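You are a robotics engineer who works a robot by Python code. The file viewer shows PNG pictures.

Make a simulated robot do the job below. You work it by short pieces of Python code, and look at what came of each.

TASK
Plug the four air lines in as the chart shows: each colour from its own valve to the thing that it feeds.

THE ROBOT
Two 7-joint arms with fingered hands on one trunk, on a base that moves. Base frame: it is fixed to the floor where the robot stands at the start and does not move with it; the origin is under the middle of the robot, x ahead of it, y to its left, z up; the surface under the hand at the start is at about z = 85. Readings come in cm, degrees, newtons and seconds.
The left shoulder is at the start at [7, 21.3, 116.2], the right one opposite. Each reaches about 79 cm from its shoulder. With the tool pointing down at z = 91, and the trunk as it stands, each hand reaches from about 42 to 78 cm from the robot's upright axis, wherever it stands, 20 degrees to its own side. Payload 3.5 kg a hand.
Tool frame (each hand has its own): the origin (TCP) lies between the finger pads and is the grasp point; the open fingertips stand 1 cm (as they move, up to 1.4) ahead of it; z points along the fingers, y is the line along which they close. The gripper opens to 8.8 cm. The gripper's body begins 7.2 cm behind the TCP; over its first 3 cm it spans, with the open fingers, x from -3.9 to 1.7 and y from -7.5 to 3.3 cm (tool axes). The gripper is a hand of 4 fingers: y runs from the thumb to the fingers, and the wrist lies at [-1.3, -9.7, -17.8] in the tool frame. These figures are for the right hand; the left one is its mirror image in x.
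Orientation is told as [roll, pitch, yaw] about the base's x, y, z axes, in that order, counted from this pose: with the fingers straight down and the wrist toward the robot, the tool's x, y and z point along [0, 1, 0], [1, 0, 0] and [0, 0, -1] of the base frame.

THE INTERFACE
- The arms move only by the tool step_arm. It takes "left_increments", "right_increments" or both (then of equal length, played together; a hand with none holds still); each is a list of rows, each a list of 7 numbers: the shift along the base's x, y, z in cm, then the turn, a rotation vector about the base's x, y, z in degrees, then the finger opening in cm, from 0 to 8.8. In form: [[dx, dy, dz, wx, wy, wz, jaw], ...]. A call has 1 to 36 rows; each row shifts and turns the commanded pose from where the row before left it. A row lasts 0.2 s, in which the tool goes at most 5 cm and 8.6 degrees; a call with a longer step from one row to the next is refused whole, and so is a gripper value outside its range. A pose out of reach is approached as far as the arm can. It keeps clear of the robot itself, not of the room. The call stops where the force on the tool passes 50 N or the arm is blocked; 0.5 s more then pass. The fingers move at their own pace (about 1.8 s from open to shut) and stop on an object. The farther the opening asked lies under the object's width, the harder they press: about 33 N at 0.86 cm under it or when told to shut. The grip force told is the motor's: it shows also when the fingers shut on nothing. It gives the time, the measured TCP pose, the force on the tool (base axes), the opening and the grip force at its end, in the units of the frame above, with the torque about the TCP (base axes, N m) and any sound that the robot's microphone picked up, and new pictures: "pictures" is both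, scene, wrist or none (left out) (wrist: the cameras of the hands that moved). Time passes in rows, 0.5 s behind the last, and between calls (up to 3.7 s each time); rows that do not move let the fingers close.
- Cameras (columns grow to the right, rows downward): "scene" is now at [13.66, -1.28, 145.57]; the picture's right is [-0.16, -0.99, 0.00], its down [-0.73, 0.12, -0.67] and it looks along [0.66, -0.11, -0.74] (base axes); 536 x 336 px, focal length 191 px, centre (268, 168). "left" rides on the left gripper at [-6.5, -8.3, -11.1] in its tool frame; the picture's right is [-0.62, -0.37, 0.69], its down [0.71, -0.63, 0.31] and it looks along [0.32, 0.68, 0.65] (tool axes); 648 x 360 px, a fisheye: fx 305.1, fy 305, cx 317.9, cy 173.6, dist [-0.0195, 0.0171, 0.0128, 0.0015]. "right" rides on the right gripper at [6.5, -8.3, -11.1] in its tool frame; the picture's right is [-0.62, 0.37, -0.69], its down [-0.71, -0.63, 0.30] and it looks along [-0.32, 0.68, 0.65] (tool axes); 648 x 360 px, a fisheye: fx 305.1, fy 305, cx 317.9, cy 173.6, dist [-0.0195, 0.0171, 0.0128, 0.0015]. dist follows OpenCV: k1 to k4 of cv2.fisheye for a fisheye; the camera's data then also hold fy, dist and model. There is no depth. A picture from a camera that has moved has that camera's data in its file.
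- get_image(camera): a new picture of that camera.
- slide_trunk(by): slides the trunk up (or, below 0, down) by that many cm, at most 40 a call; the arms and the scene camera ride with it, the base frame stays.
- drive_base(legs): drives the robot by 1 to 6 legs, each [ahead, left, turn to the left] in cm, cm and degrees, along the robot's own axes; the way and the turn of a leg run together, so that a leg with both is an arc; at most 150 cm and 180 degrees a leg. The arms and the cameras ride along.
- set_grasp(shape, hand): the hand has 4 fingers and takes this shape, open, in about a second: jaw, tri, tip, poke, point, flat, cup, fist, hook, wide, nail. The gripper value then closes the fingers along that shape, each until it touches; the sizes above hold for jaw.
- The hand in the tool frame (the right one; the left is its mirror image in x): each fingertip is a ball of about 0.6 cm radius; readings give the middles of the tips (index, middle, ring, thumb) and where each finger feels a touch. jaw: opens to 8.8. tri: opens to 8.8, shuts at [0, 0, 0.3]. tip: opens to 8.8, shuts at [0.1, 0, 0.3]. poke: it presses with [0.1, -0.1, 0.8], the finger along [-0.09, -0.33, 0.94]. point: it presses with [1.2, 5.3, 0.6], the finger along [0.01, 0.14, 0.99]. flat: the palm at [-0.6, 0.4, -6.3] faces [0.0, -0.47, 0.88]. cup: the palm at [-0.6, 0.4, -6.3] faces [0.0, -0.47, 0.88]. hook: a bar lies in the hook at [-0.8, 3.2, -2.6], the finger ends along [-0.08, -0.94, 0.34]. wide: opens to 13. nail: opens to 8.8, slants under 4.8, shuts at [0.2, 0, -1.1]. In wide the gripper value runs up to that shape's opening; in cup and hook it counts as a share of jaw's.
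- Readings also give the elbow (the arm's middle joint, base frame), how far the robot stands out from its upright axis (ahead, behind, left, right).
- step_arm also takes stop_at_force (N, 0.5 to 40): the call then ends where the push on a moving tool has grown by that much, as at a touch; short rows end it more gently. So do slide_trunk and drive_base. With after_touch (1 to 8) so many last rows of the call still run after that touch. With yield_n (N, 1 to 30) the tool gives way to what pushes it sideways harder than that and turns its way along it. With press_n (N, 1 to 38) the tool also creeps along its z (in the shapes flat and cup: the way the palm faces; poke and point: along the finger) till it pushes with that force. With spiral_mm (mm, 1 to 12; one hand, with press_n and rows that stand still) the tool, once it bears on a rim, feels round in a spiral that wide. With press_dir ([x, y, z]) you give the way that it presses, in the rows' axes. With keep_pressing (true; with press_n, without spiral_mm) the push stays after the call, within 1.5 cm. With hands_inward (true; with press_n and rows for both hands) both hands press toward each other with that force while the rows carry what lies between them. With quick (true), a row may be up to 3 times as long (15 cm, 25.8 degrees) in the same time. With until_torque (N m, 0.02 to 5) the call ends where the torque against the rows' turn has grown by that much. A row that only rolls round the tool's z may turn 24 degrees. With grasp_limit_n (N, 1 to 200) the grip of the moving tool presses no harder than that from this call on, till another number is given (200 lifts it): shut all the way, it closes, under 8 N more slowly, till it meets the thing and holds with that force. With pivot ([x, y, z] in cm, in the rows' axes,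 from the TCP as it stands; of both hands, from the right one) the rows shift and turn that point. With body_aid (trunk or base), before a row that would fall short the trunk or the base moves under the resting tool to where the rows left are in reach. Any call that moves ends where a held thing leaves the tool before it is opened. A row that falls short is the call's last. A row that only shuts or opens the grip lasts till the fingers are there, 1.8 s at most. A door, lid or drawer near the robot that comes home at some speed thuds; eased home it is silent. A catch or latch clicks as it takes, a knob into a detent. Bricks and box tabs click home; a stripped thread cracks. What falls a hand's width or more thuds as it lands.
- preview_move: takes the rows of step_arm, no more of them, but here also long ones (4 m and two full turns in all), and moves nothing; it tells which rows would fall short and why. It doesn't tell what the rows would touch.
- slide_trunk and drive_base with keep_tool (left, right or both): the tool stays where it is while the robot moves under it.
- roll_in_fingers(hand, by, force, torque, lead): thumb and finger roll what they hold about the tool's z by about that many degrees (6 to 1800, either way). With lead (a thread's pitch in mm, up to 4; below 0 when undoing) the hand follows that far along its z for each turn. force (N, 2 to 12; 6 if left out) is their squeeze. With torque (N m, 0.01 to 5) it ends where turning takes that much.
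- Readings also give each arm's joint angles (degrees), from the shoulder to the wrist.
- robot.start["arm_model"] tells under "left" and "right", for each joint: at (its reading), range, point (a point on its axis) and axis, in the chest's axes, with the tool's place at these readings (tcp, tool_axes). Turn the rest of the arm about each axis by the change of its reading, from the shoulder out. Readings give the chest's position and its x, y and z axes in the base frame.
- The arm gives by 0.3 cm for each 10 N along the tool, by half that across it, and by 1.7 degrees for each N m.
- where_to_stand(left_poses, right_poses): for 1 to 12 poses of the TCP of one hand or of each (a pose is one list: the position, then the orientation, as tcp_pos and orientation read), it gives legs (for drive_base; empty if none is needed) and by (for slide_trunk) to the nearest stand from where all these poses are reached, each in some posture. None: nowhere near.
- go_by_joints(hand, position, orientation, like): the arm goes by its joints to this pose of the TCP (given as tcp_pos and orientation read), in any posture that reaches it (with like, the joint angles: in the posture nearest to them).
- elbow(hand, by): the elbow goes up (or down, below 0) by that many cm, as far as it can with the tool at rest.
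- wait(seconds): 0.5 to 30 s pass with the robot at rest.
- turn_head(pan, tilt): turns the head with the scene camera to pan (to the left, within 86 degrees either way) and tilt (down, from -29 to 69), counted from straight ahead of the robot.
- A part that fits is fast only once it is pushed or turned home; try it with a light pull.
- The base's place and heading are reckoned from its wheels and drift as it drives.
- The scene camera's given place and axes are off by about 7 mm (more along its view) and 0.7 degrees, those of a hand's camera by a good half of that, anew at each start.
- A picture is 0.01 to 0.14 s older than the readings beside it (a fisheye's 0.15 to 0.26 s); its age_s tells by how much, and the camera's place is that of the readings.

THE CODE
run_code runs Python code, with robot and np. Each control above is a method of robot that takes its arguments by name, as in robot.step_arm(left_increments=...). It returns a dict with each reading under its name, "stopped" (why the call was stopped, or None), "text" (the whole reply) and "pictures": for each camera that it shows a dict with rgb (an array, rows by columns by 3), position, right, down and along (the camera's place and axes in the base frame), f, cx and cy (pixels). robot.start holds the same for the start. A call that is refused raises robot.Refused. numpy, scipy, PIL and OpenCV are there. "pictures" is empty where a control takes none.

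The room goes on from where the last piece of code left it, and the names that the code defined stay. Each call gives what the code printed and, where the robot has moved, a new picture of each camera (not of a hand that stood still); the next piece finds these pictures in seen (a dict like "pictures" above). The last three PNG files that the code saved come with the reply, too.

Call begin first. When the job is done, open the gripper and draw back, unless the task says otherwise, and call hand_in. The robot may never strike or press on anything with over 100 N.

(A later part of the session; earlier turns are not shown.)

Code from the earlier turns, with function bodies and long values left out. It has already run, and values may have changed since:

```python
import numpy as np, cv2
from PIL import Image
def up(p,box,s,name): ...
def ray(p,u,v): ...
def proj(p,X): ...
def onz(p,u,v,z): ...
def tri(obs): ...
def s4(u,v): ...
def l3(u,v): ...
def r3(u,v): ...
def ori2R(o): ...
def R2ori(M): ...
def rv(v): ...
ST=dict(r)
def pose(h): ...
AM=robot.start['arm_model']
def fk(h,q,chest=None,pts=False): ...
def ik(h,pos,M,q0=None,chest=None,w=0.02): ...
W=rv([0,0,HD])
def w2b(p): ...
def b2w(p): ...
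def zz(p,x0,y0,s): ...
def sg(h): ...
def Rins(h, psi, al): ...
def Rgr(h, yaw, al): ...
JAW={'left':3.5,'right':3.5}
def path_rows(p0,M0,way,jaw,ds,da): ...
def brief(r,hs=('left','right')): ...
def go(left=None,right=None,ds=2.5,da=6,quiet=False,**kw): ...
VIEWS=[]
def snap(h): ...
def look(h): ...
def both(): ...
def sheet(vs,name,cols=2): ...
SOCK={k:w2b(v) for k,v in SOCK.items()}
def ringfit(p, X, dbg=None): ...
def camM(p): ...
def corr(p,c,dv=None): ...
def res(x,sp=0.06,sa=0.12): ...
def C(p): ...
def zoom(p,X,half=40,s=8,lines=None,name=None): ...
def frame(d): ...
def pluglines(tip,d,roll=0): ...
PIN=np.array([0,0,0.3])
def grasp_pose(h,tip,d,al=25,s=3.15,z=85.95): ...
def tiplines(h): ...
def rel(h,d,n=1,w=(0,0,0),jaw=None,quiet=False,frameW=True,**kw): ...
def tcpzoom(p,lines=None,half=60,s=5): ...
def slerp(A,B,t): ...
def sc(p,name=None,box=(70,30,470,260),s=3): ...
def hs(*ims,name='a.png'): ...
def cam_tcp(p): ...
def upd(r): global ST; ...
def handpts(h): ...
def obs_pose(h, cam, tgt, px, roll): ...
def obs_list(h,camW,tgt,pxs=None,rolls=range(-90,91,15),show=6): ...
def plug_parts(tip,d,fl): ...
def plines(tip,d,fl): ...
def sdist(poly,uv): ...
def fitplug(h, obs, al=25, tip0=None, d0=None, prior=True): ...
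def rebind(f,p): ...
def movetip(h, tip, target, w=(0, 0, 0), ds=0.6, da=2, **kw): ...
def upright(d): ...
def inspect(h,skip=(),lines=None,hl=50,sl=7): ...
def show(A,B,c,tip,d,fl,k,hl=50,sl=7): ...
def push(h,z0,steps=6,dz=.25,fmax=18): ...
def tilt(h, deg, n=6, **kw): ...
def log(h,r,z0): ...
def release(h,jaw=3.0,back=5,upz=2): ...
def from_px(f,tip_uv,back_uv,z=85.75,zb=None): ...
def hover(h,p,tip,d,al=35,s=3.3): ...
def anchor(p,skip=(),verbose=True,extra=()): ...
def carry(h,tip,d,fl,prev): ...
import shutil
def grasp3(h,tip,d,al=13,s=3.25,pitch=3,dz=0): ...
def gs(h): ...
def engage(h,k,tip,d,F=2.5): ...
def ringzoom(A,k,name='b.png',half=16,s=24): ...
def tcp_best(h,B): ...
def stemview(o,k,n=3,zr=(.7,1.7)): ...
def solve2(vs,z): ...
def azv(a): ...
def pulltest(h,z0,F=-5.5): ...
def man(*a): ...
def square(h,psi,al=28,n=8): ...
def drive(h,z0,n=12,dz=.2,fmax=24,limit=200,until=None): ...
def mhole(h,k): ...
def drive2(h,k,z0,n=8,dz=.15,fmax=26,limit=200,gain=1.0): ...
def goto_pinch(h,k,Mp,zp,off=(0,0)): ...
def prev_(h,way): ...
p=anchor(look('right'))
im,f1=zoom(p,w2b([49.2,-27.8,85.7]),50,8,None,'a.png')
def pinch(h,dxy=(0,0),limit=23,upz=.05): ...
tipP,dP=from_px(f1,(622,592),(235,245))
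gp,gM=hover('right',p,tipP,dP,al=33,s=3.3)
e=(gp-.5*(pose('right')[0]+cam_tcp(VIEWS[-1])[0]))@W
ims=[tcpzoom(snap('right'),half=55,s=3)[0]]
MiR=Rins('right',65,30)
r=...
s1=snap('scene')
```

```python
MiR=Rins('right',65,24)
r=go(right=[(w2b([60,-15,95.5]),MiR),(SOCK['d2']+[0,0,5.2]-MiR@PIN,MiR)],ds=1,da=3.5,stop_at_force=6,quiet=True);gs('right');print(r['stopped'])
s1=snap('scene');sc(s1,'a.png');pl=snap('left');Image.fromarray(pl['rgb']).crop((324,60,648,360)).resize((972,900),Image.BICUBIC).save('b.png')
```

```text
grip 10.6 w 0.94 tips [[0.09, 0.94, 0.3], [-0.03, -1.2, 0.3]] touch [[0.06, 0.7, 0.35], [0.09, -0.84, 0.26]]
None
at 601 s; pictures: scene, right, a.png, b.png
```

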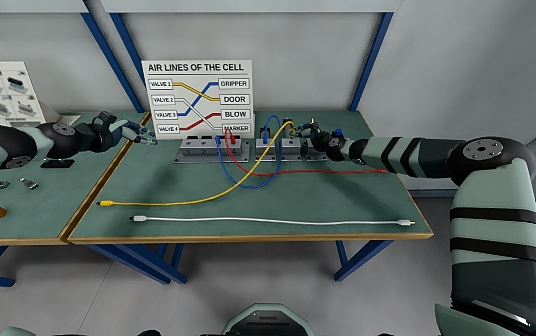

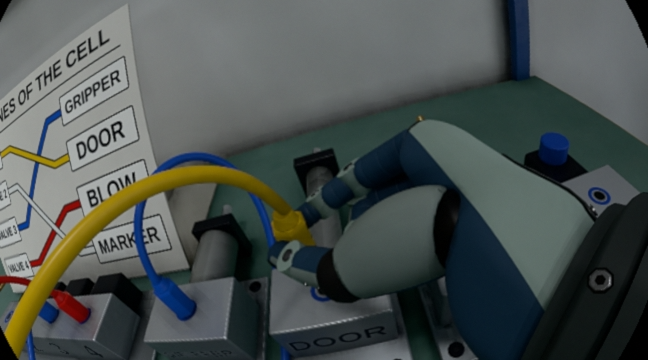

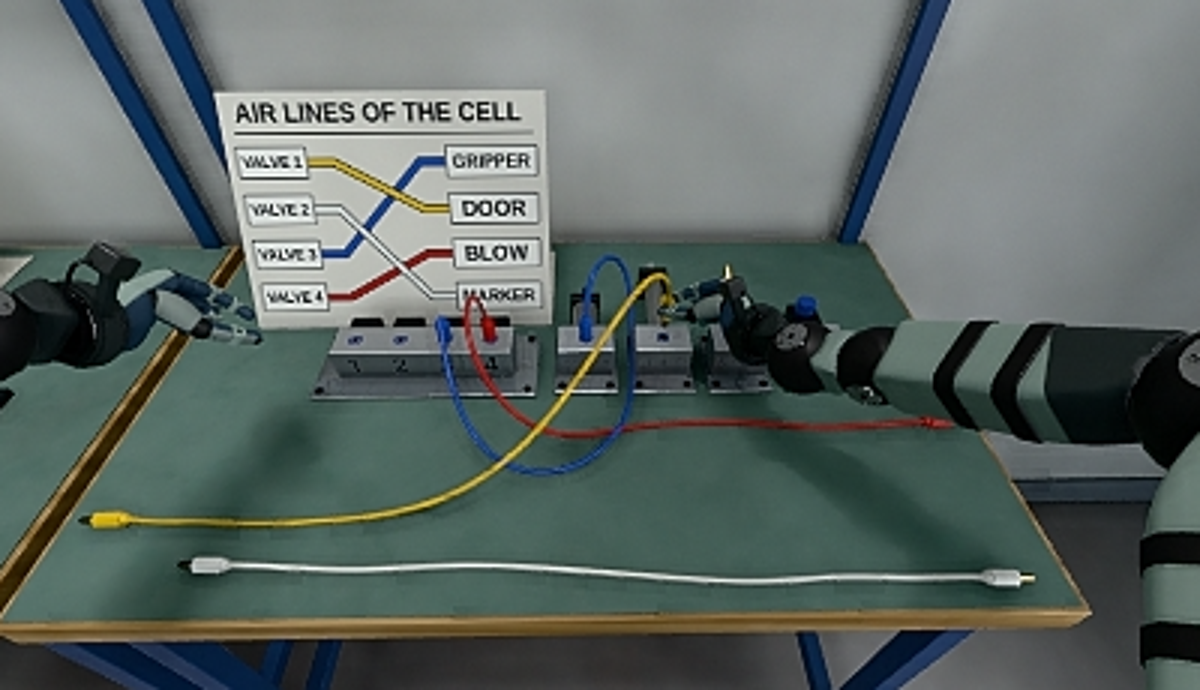

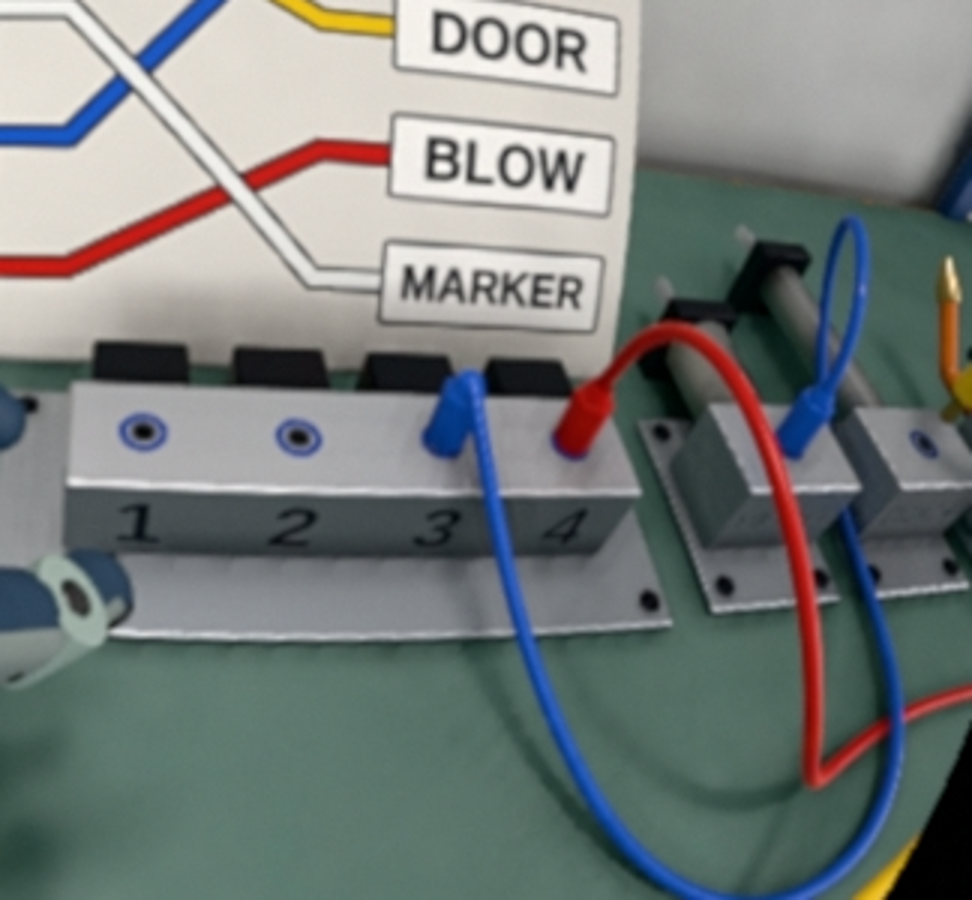

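```python
JAW['left']=1.0
tg=SOCK['d2']+[0,0,2]
cands={}
for n,cam,px,ro in [('a',[42,-7,103],(450,230),-10),('a2',[42,-4,103],(460,260),-20),('b',[46,14,105],(470,280),-20),('b2',[46,14,105],(470,280),0)]:
    t,M=obs_pose('left',w2b(cam),tg,px,ro);q,e=ik('left',t,M);Pw=b2w(t+handpts('left')@M.T);cands[n]=(t,M)
    print(n,b2w(t).round(1),'minz',Pw[:,2].min().round(1),'maxx',Pw[:,0].max().round(1),q.round(),round(e,2),prev_('left',[(w2b([50,25,106]),M),(t,M)]))
```

```text
a [55.  -1.9 96.9] minz 94.3 maxx 56.7 [ 91.  17.  68. 114.  -1. 101. -18.] 0.0 left hand would fall short: row 6, 8, 9, 10, 11, 12, 13, 14, 15, 16 (row 6: joint 4 at its end (1 is at the shoulder); short by 0.4 cm and 1.0 degrees; another posture of the arm reaches the last pose; with body_aid the robot looks for a place from which the rows are in reach)
a2 [55.4  0.4 97.2] minz 93.7 maxx 57.1 [ 96.  18.  62. 115.   4. 101.   1.] 0.0 left hand would fall short: row 6 (row 6: joint 4 at its end (1 is at the shoulder); short by 0.5 cm and 2.0 degrees; another posture of the arm reaches the last pose; with body_aid the robot looks for a place from which the rows are in reach)
b [ 60.   10.7 100. ] minz 95.9 maxx 62.5 [ 93.  53.  59. 110. -35.  27. -41.] 0.0 every row is in reach
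b2 [ 60.4   9.8 102.2] minz 98.0 maxx 63.4 [ 95.  53.  60. 106. -33.  15. -55.] 0.0 every row is in reach
at 601 s; pictures: scene
```

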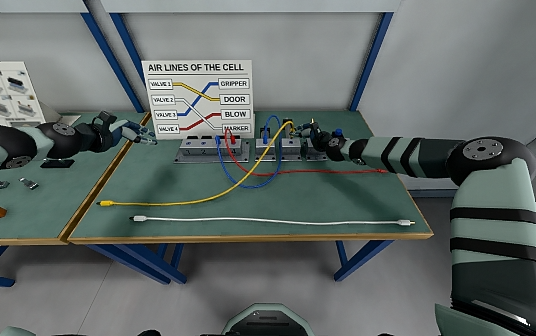

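```python
import inspect as _insp
print(pose('right'), pose('left'))
print(b2w(pose('right')[0]), b2w(pose('left')[0]))
print({k:(b2w(v[0]) if isinstance(v,(tuple,list)) else v) for k,v in cands.items()})
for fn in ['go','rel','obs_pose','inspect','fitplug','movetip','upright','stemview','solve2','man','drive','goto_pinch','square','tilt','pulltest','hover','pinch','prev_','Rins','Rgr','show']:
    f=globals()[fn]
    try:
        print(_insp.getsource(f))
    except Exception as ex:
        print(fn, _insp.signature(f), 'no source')
```

```text
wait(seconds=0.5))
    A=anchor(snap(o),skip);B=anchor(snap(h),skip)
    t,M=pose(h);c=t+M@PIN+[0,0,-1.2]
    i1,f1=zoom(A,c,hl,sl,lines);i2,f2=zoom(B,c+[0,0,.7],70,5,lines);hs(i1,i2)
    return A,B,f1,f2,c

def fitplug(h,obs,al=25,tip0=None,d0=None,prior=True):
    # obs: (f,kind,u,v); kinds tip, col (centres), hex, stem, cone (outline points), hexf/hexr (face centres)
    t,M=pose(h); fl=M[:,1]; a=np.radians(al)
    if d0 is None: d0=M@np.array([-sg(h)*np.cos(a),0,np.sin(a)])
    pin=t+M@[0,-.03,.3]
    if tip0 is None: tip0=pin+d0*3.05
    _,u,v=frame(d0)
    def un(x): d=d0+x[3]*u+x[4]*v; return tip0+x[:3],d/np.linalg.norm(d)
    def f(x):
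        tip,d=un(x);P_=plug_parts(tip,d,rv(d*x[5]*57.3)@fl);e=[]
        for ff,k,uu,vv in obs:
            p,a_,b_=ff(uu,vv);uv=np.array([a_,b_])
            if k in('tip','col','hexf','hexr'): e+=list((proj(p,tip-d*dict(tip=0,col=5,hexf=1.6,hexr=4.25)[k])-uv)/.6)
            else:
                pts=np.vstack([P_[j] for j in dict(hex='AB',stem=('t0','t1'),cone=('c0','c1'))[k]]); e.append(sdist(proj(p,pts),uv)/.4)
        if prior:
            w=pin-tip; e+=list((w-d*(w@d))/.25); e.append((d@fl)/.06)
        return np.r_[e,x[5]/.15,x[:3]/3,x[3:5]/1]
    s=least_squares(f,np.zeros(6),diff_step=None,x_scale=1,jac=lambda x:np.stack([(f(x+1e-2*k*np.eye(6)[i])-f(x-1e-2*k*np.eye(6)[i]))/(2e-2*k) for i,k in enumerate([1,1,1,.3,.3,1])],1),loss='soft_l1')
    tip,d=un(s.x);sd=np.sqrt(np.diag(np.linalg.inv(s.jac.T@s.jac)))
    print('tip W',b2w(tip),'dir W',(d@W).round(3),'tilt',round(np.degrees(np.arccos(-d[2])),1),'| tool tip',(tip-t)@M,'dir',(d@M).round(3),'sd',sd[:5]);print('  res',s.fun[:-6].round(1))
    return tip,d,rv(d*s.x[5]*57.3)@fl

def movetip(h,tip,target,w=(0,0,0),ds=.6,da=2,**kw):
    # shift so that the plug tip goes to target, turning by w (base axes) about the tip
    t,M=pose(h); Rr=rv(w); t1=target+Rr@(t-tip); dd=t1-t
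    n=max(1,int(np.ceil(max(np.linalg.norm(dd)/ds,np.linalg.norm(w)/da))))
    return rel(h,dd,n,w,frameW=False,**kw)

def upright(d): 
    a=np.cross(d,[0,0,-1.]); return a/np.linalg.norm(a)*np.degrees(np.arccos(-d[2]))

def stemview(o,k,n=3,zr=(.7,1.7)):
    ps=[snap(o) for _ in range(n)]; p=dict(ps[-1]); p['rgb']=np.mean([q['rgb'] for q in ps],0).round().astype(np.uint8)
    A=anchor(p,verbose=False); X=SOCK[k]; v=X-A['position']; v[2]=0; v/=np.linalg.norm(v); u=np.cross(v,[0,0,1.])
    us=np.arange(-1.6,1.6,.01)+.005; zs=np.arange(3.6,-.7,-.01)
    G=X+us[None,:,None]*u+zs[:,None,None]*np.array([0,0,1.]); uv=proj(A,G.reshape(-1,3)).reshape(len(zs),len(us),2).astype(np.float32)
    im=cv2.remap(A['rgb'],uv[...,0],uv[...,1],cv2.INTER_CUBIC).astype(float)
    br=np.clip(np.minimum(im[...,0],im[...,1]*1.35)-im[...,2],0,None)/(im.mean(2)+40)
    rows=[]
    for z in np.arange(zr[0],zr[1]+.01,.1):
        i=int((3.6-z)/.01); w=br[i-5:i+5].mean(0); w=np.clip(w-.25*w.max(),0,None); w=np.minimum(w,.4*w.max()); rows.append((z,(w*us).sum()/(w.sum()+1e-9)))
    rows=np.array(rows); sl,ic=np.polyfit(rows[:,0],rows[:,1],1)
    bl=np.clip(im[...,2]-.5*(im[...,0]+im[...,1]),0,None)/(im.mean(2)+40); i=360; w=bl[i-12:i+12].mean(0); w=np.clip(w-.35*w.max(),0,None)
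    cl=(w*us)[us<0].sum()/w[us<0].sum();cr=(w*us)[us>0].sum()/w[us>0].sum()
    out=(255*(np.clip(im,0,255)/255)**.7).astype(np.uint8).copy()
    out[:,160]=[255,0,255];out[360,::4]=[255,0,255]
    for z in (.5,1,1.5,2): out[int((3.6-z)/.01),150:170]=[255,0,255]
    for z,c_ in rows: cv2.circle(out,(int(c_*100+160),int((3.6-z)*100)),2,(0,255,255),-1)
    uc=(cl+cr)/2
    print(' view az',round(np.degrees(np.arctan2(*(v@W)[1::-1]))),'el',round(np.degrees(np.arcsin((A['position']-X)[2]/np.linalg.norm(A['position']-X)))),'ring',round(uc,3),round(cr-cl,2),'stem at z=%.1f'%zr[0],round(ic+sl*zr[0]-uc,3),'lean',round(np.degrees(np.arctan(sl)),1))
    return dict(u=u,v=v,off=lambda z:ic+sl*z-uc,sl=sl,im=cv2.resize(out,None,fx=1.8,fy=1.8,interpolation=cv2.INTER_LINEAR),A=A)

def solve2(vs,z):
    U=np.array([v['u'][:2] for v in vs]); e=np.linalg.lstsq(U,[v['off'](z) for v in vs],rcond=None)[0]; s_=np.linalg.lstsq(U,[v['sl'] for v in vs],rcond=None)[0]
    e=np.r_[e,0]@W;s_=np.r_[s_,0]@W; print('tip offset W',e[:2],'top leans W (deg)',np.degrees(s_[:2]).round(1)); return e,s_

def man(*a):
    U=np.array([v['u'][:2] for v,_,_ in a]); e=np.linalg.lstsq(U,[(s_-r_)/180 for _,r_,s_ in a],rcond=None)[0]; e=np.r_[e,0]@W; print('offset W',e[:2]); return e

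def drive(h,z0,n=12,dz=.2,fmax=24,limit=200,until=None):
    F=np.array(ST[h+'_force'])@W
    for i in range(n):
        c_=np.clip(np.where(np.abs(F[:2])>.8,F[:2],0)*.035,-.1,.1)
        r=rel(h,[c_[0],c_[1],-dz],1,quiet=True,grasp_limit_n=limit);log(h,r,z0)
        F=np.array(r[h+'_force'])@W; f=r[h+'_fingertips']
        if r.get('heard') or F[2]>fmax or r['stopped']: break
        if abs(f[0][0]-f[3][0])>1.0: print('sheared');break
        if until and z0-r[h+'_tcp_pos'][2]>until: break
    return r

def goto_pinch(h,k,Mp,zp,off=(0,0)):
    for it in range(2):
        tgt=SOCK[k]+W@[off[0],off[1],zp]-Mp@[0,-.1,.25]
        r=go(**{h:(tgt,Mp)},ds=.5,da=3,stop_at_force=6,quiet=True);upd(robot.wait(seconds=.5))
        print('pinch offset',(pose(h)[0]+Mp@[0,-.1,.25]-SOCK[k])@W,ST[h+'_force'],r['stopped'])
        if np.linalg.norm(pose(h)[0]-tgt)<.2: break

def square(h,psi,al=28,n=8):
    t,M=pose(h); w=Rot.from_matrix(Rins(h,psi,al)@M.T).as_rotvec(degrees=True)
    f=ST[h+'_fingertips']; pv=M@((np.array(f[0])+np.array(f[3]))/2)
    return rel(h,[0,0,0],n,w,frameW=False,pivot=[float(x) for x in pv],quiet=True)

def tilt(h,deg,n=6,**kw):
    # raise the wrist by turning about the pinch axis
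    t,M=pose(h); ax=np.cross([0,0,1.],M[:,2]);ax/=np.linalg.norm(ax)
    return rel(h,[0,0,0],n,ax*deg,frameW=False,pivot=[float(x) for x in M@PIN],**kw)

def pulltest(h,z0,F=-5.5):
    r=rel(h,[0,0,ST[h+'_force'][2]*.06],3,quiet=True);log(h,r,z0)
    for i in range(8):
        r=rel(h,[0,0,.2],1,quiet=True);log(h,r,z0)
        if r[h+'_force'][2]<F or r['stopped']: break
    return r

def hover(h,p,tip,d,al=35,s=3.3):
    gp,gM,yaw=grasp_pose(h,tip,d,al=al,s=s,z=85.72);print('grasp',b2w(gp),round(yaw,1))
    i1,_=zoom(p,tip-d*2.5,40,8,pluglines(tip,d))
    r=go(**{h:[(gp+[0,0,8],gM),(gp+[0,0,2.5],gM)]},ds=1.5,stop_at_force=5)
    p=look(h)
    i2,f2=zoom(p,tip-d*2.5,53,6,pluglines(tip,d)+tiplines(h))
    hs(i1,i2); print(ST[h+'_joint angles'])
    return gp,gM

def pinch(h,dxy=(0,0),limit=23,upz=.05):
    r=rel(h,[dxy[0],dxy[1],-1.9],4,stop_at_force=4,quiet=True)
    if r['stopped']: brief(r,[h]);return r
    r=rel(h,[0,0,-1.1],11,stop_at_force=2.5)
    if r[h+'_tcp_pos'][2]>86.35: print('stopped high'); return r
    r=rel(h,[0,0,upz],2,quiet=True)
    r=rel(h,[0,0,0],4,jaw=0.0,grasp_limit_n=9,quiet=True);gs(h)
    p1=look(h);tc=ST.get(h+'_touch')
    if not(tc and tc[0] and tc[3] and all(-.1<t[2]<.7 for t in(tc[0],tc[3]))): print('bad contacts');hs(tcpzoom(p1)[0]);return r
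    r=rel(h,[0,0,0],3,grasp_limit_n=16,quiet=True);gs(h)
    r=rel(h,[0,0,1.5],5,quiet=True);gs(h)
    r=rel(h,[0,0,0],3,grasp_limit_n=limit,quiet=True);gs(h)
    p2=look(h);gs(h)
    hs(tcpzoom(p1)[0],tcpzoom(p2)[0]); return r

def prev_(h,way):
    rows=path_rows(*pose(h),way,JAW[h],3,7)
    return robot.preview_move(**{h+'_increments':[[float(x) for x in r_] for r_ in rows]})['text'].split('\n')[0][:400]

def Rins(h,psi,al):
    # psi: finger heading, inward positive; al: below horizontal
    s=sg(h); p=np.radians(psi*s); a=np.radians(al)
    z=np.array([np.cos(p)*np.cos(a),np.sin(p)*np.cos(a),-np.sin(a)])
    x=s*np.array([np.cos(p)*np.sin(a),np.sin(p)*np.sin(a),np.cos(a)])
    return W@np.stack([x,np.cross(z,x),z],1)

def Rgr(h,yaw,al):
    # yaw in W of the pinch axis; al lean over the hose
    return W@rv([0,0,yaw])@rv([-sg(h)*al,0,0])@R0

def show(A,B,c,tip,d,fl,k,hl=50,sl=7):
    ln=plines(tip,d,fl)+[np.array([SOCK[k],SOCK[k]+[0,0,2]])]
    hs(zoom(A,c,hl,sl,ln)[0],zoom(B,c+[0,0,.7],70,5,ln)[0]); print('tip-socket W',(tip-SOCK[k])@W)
at 601 s; pictures: none, as the robot has not moved
```

```python
print(b2w(pose('right')[0]), b2w(pose('left')[0]), JAW, PIN)
print(cands.keys() if hasattr(cands,'keys') else cands)
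```

```text
[69.57 -8.64 95.27] [ 55.88  33.98 103.14] {'left': 1.0, 'right': 0.0} [0.  0.  0.3]
dict_keys(['a', 'a2', 'b', 'b2'])
at 601 s; pictures: none, as the robot has not moved
```

```python
for k,v in cands.items(): print(k,[np.round(x,1) if isinstance(x,np.ndarray) and x.ndim==1 else '' for x in v])
p=snap('scene'); Image.fromarray(p['rgb']).resize((1608,1008),Image.BICUBIC).save('s.png')
Image.fromarray(snap('left')['rgb']).resize((1296,720),Image.BICUBIC).save('l.png')
Image.fromarray(snap('right')['rgb']).resize((1296,720),Image.BICUBIC).save('r.png')
```

```text
a [array([67.2, -5. , 96.9]), '']
a2 [array([68. , -2.9, 97.2]), '']
b [array([ 74.2,   6.5, 100. ]), '']
b2 [array([ 74.4,   5.6, 102.2]), '']
at 601 s; pictures: s.png, l.png, r.png
```

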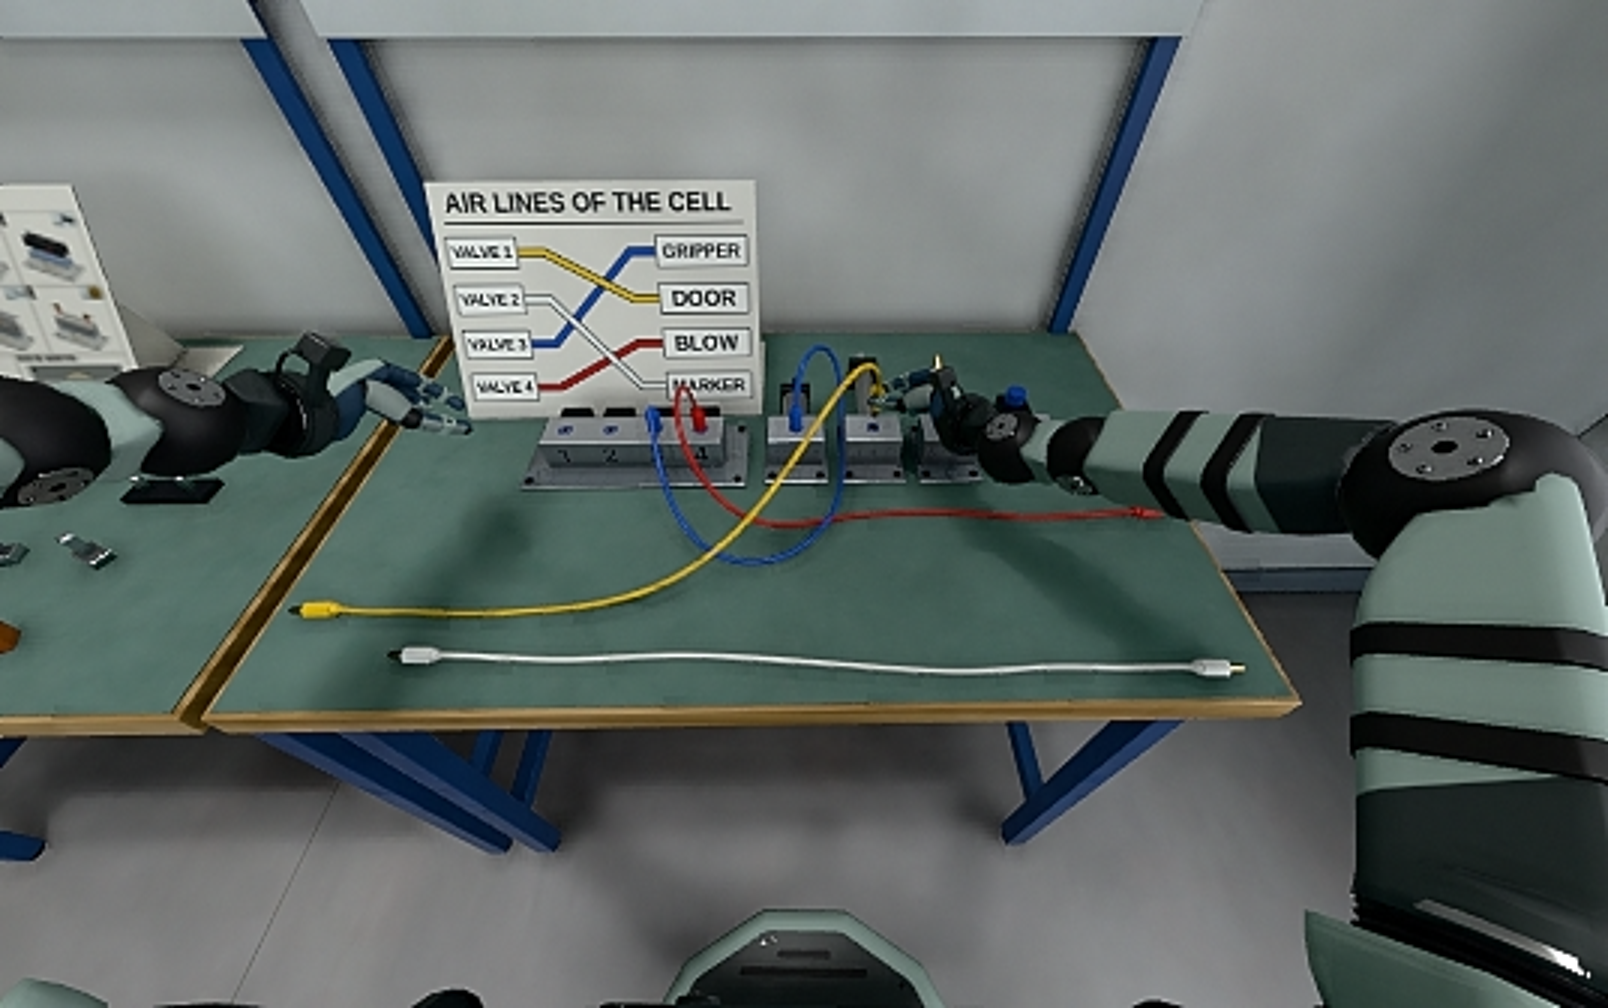

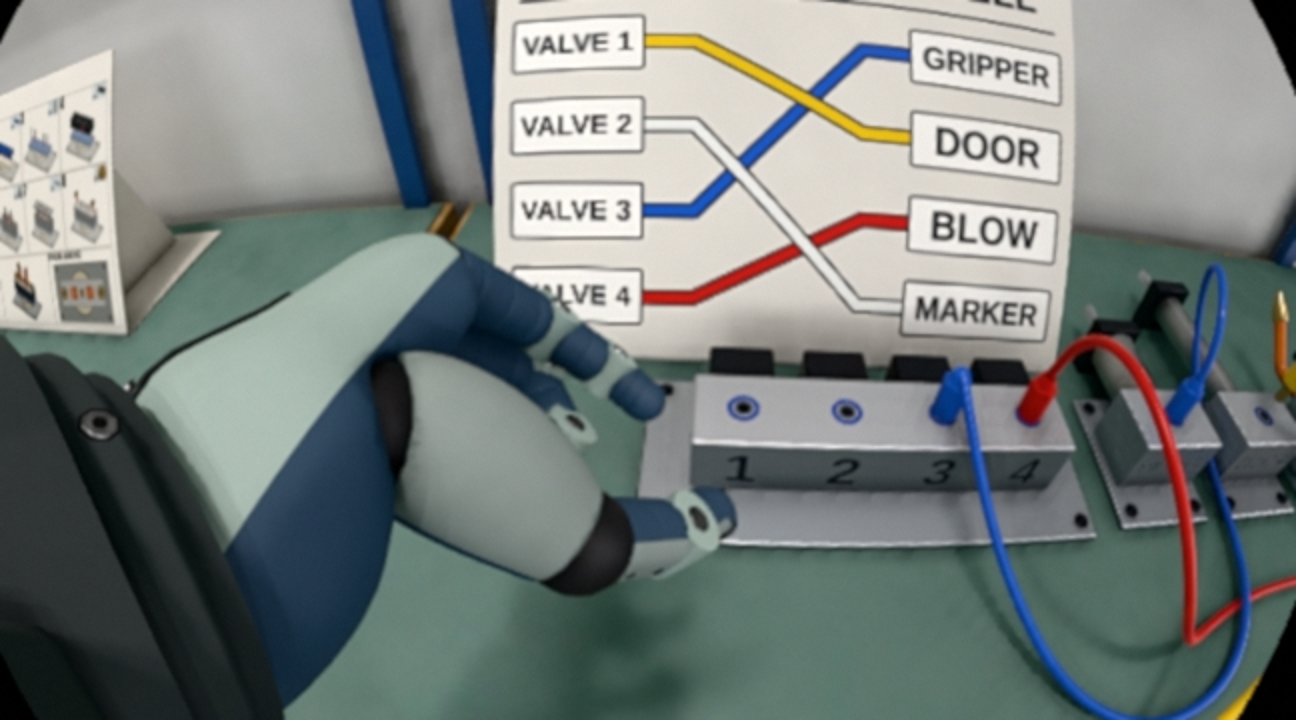

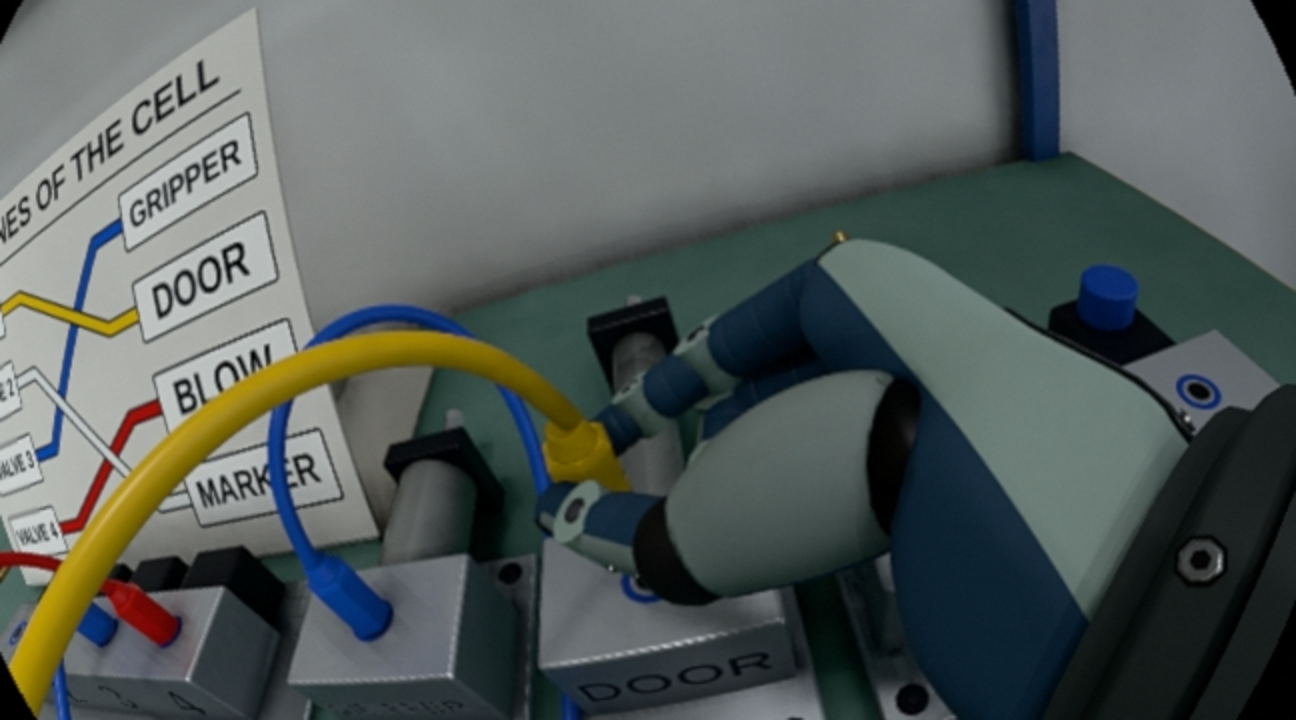

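```python
def dens(P,n=10):
    P=np.array(P,float); return np.vstack([np.linspace(P[i],P[i+1],n) for i in range(len(P)-1)])
HY=dens([(69.6,-8,98),(68,-6.5,101),(66,-4,101),(60,2,98),(55,8,93),(48,17,86)])
HR=dens([(69.3,14,94),(67,14.3,99),(62,14.5,101),(57,14,96),(55,12,86)])
HB=dens([(69.6,1.6,94),(71,1,101),(76,0,102),(78,-2,95)])
for cam,px,roll in [((42,-4,103),(460,260),-20),((46,14,105),(470,280),0),((45,14,106),(470,280),0),((46,12,107),(470,270),0),((48,14,108),(470,270),0),((42,-6,105),(460,260),-20),((43,-6,106),(460,260),-20)]:
    t,M=obs_pose('left',w2b(np.array(cam,float)),SOCK['d2']+[0,0,1],px,roll)
    print(cam,px,roll,b2w(t),'z',(M[:,2]@W).round(2))
```

```text
(42, -4, 103) (460, 260) -20 [55.25  0.42 96.86] z [ 0.83 -0.45 -0.33]
(46, 14, 105) (470, 280) 0 [ 60.34   9.82 101.9 ] z [ 0.45 -0.8  -0.39]
(45, 14, 106) (470, 280) 0 [ 59.39  10.15 102.67] z [ 0.46 -0.79 -0.4 ]
(46, 12, 107) (470, 270) 0 [ 60.23   8.74 102.55] z [ 0.46 -0.75 -0.47]
(48, 14, 108) (470, 270) 0 [ 61.79   9.56 103.21] z [ 0.38 -0.78 -0.49]
(42, -6, 105) (460, 260) -20 [54.51 -0.62 98.11] z [ 0.84 -0.39 -0.39]
(43, -6, 106) (460, 260) -20 [55.21 -0.63 98.59] z [ 0.82 -0.39 -0.42]
at 601 s; pictures: none, as the robot has not moved
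```

```python
def clear(h,t,M,Hs):
    P=b2w_all(t+handpts(h)@M.T)
    # densify by pair midpoints
    P=np.vstack([P]+[(P[i]+P[j])/2 for i in range(len(P)) for j in range(i) if np.linalg.norm(P[i]-P[j])<9])
    return [round(float(np.min(np.linalg.norm(P[:,None]-H[None],axis=2))),1) for H in Hs]
def b2w_all(P): return np.array([b2w(x) for x in P],float)
C2={}
for nm,cam,px,roll in [('b3',(43,11,107),(470,270),0),('b4',(44,11,109),(470,270),0),('b5',(45,10,108),(470,260),0),('a3',(42,-6,105),(460,260),-20),('a4',(43,-5,106),(460,260),-20),('a5',(43,-5,106),(460,260),-10)]:
    t,M=obs_pose('left',w2b(np.array(cam,float)),SOCK['d2']+[0,0,1],px,roll); C2[nm]=(t,M)
    q,e=ik('left',t,M)
    print(nm,b2w(t),clear('left',t,M,[HY,HR]),q.round(0),round(e,2))
print(ST['left_joint angles'],AM['left']['range'])
```

```text
b3 [ 57.52   8.87 102.83] [6.8, 4.2] [110.  51.  46. 119. -31.  34. -51.] 0.0
b4 [ 58.27   8.76 104.07] [7.8, 5.0] [118.  50.  44. 117. -22.  32. -42.] 0.0
b5 [ 59.16   7.95 102.69] [6.0, 3.5] [115.  47.  46. 115. -20.  33. -40.] 0.0
a3 [54.51 -0.62 98.11] [3.9, 9.3] [ 89.  18.  72. 116.  -5. 106. -18.] 0.0
a4 [55.41 -0.09 98.61] [3.2, 8.4] [ 88.  21.  73. 116. -11. 101. -26.] 0.0
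a5 [55.96 -0.11 99.59] [3.7, 8.7] [ 92.  23.  71. 117. -14.  96. -36.] 0.0
[165.4, 42.0, -11.7, 108.4, -5.8, -4.2, 8.2] [[-66.0, 170.0], [-23.0, 147.0], [-147.0, 147.0], [2.0, 144.0], [-84.0, 84.0], [-115.0, 115.0], [-172.0, 172.0]]
at 601 s; pictures: none, as the robot has not moved
```

```python
t,M=C2['b3']
way=[(w2b(np.array([53,24,108.])),slerp(pose('left')[1],M,.5)),(t+[0,0,3],M),(t,M)]
print(prev_('left',way))
r=go(left=way,stop_at_force=5)
A,B,f1,f2,c=inspect('right',hl=35,sl=10)
Image.fromarray(A['rgb']).resize((1296,720),Image.BICUBIC).save('l.png')
```

```text
every row is in reach
  left W [ 57.63   8.81 102.79] ori [-55.1, -37.7, 3.4] F [0.4, -0.7, 0.5] M [0.01, 0.0, 0.0] w 0.91 g 0.0
   right_touch [[0.04, 0.65, 0.29], None, None, [0.1, -0.79, 0.25]]
anchor left [('d3', [-0.2, 1.2], 0.3)] corr [ 0.   -0.03  0.07 -0.12 -0.03 -0.  ]
anchor right [('d4', [2.0, 1.4], 0.6)] corr [ 0.14  0.03  0.01  0.   -0.02  0.09]
at 615 s; pictures: scene, left, a.png, l.png
```

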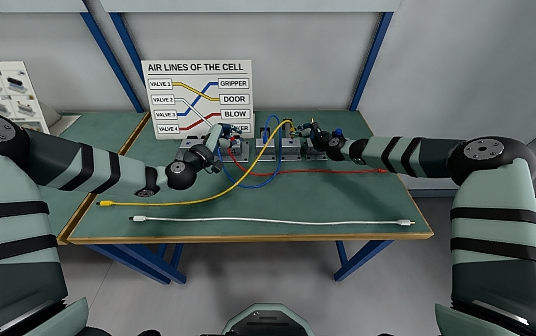

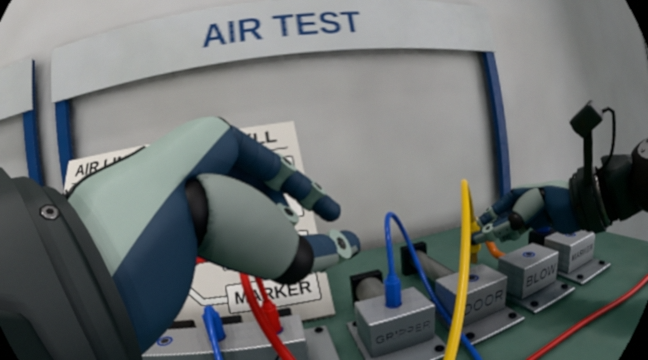

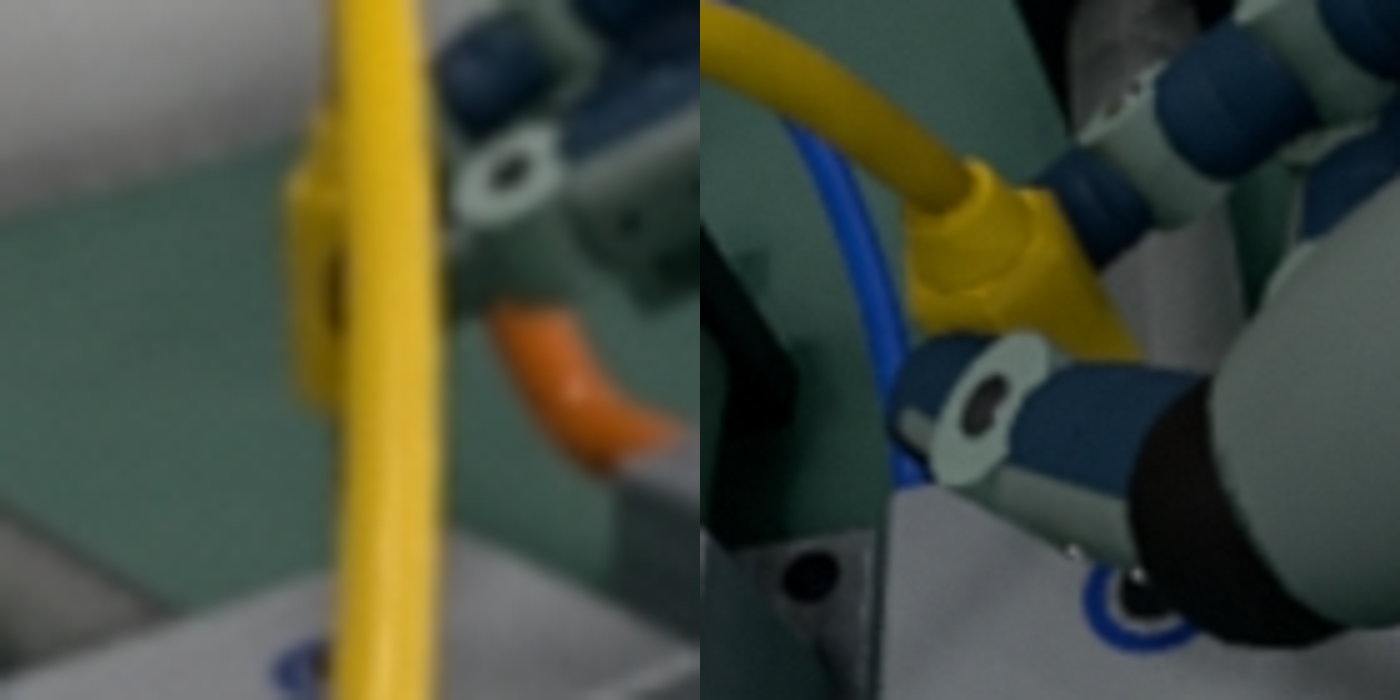

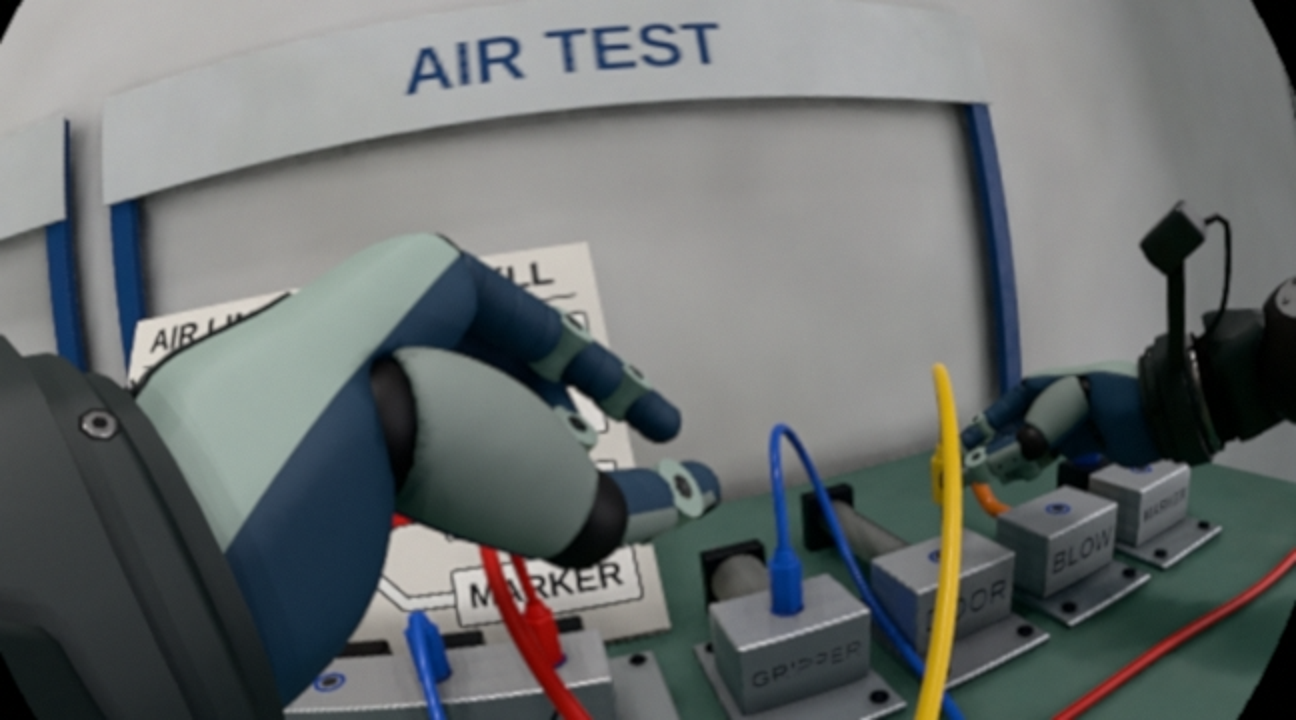

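```python
for nm,cam,px,roll in [('b6',(49,14,109),(470,260),0),('b7',(50,13,108),(470,280),0),('b8',(51,12,107),(470,290),0),('b9',(50,12,107),(450,290),0)]:
    t,M=obs_pose('left',w2b(np.array(cam,float)),SOCK['d2']+[0,0,1],px,roll); C2[nm]=(t,M)
    q,e=ik('left',t,M)
    print(nm,b2w(t),clear('left',t,M,[HY,HR,HB]),q.round(0),round(e,2))
t,M=C2['b7']
way=[(t+[0,0,1],M),(t,M)]
print(prev_('left',way))
r=go(left=way,stop_at_force=5)
A,B,f1,f2,c=inspect('right',hl=35,sl=10)
```

```text
b6 [ 62.44   9.51 103.33] [7.9, 3.4, 11.1] [120.  44.  38. 100. -24.  10. -33.] 0.0
b7 [ 63.69   8.19 103.28] [7.1, 4.1, 9.5] [113.  42.  43.  96. -28.  11. -36.] 0.0
b8 [ 64.8    7.03 102.8 ] [6.3, 2.7, 7.9] [109.  40.  45.  92. -30.  11. -37.] 0.0
b9 [ 63.57   6.45 102.78] [5.5, 3.4, 8.2] [108.  41.  47.  94. -30.   9. -38.] 0.0
every row is in reach
  left W [ 63.46   8.25 103.2 ] ori [-52.6, -35.9, -9.2] F [0.0, 0.4, 0.6] M [0.01, 0.01, 0.03] w 0.91 g 0.0
   right_touch [[0.12, 0.71, 0.3], None, None, [0.13, -0.78, 0.29]]
anchor left [('d2', [0.8, 1.3], 0.54), ('d3', [0.8, 1.5], 0.36)] corr [ 0.08  0.01  0.08 -0.13 -0.05  0.09]
anchor right [('d4', [2.1, 1.4], 0.6)] corr [ 0.15  0.04  0.01  0.   -0.02  0.09]
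at 620 s; pictures: scene, left, a.png
```

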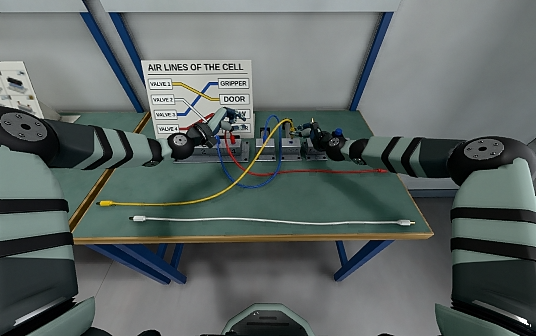

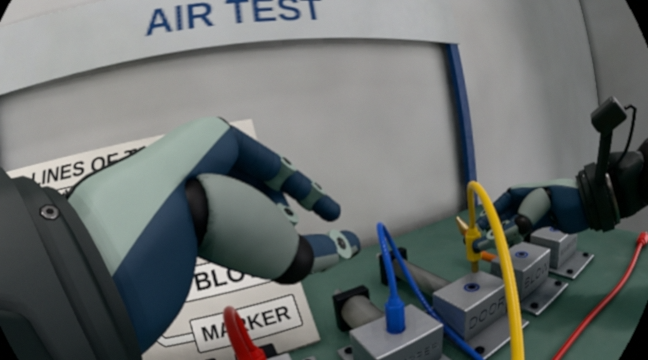

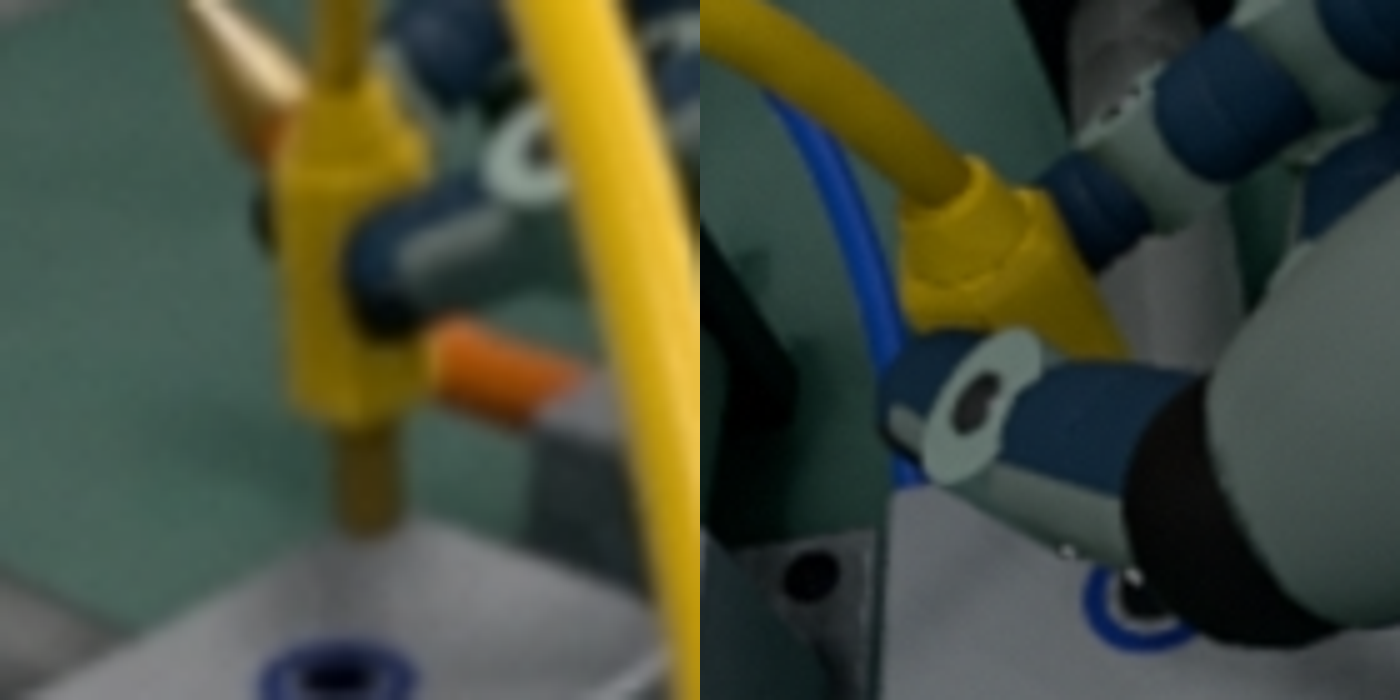

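```python
tip,d,fl=fitplug('right',[(f1,'tip',370,518),(f1,'hex',277,200),(f1,'hex',288,390),(f1,'hex',430,165),(f1,'hex',428,375),(f1,'stem',333,470),(f1,'stem',403,470),(f1,'col',340,90),(f2,'hex',362,215),(f2,'hex',425,340),(f2,'hex',203,290),(f2,'col',250,192)],al=28)
show(A,B,c,tip,d,fl,'d2')
```

```text
tip W [69.61 -8.49 92.06] dir W [-0.03 -0.05 -1.  ] tilt 3.2 | tool tip [-2.83 -0.18  1.46] dir [-0.94 -0.01  0.35] sd [0.05 0.04 0.04 0.02 0.01]
  res [-0.3  1.1  0.3  0.2 -0.3  2.  -0.5 -1.2  1.1 -1.6 -0.2  0.2 -0.8 -1.3 -0.2  0.3 -0.6  0.  -0.1]
tip-socket W [-0.24 -0.14  1.97]
at 620 s; pictures: a.png
```

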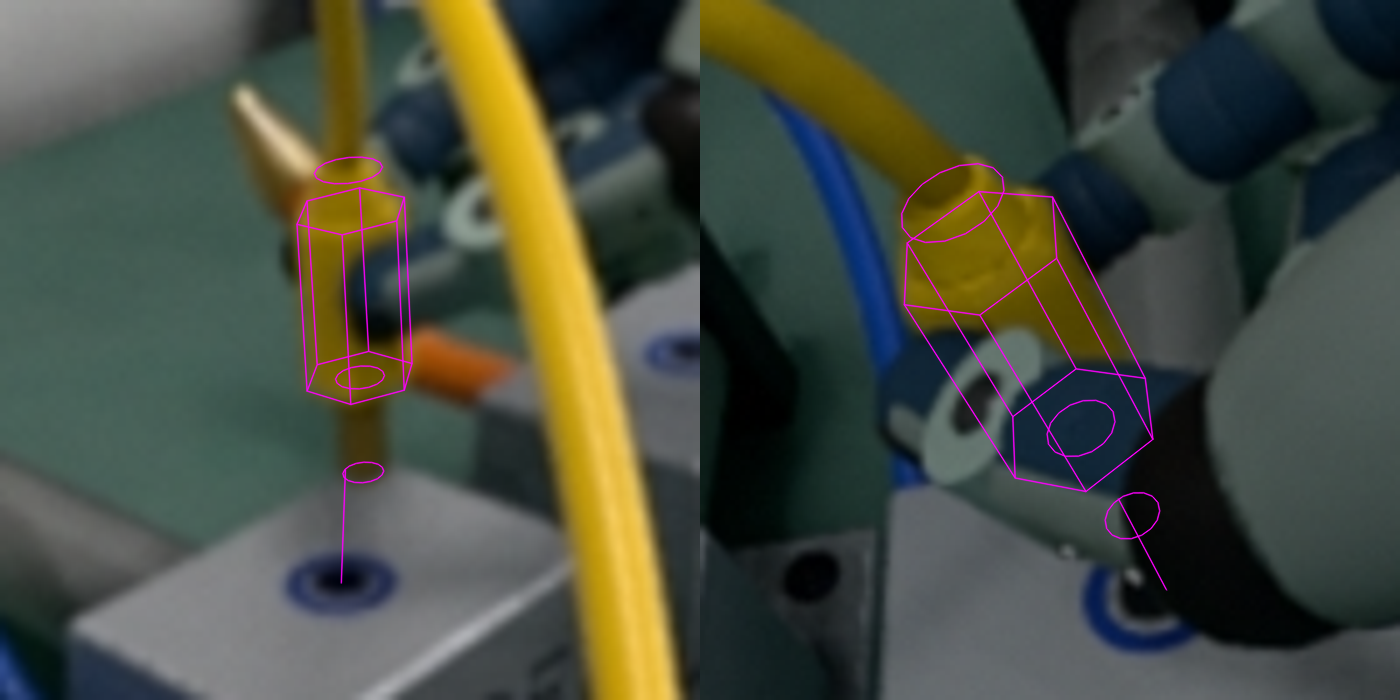

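```python
r=movetip('right',tip,SOCK['d2']+[0,0,.6],upright(d)); upd(robot.wait(seconds=.5))
vb=stemview('left','d2')
t,M=C2['a5']
way=[(w2b(np.array([57,7,104.])),slerp(pose('left')[1],M,.5)),(t+[0,0,3],M),(t,M)]
print(prev_('left',way))
r=go(left=way,stop_at_force=5);upd(robot.wait(seconds=.5))
va=stemview('left','d2')
e,s_=solve2([va,vb],.6)
hs(va['im'],vb['im'])
```

```text
right W [69.75 -8.58 93.85] ori [69.0, -0.4, -34.3] F [0.8, 0.5, -0.3] M [-0.01, -0.05, 0.0] w 0.88 g 10.6
   right_touch [[0.08, 0.71, 0.28], None, None, [0.05, -0.79, 0.35]]
 view az -47 el 31 ring -0.027 1.02 stem at z=0.7 -0.096 lean 0.8
every row is in reach
  left W [55.97  0.07 99.63] ori [-58.2, -27.0, 36.7] F [-1.2, -0.2, 0.5] M [-0.01, 0.05, -0.02] w 0.91 g 0.0
   right_touch [[0.03, 0.67, 0.36], None, None, [0.1, -0.72, 0.28]]
 view az -7 el 30 ring -0.019 1.37 stem at z=0.7 0.378 lean -6.9
tip offset W [ 0.56 -0.47] top leans W (deg) [-8.5  8.1]
at 629 s; pictures: scene, right, left, a.png
```

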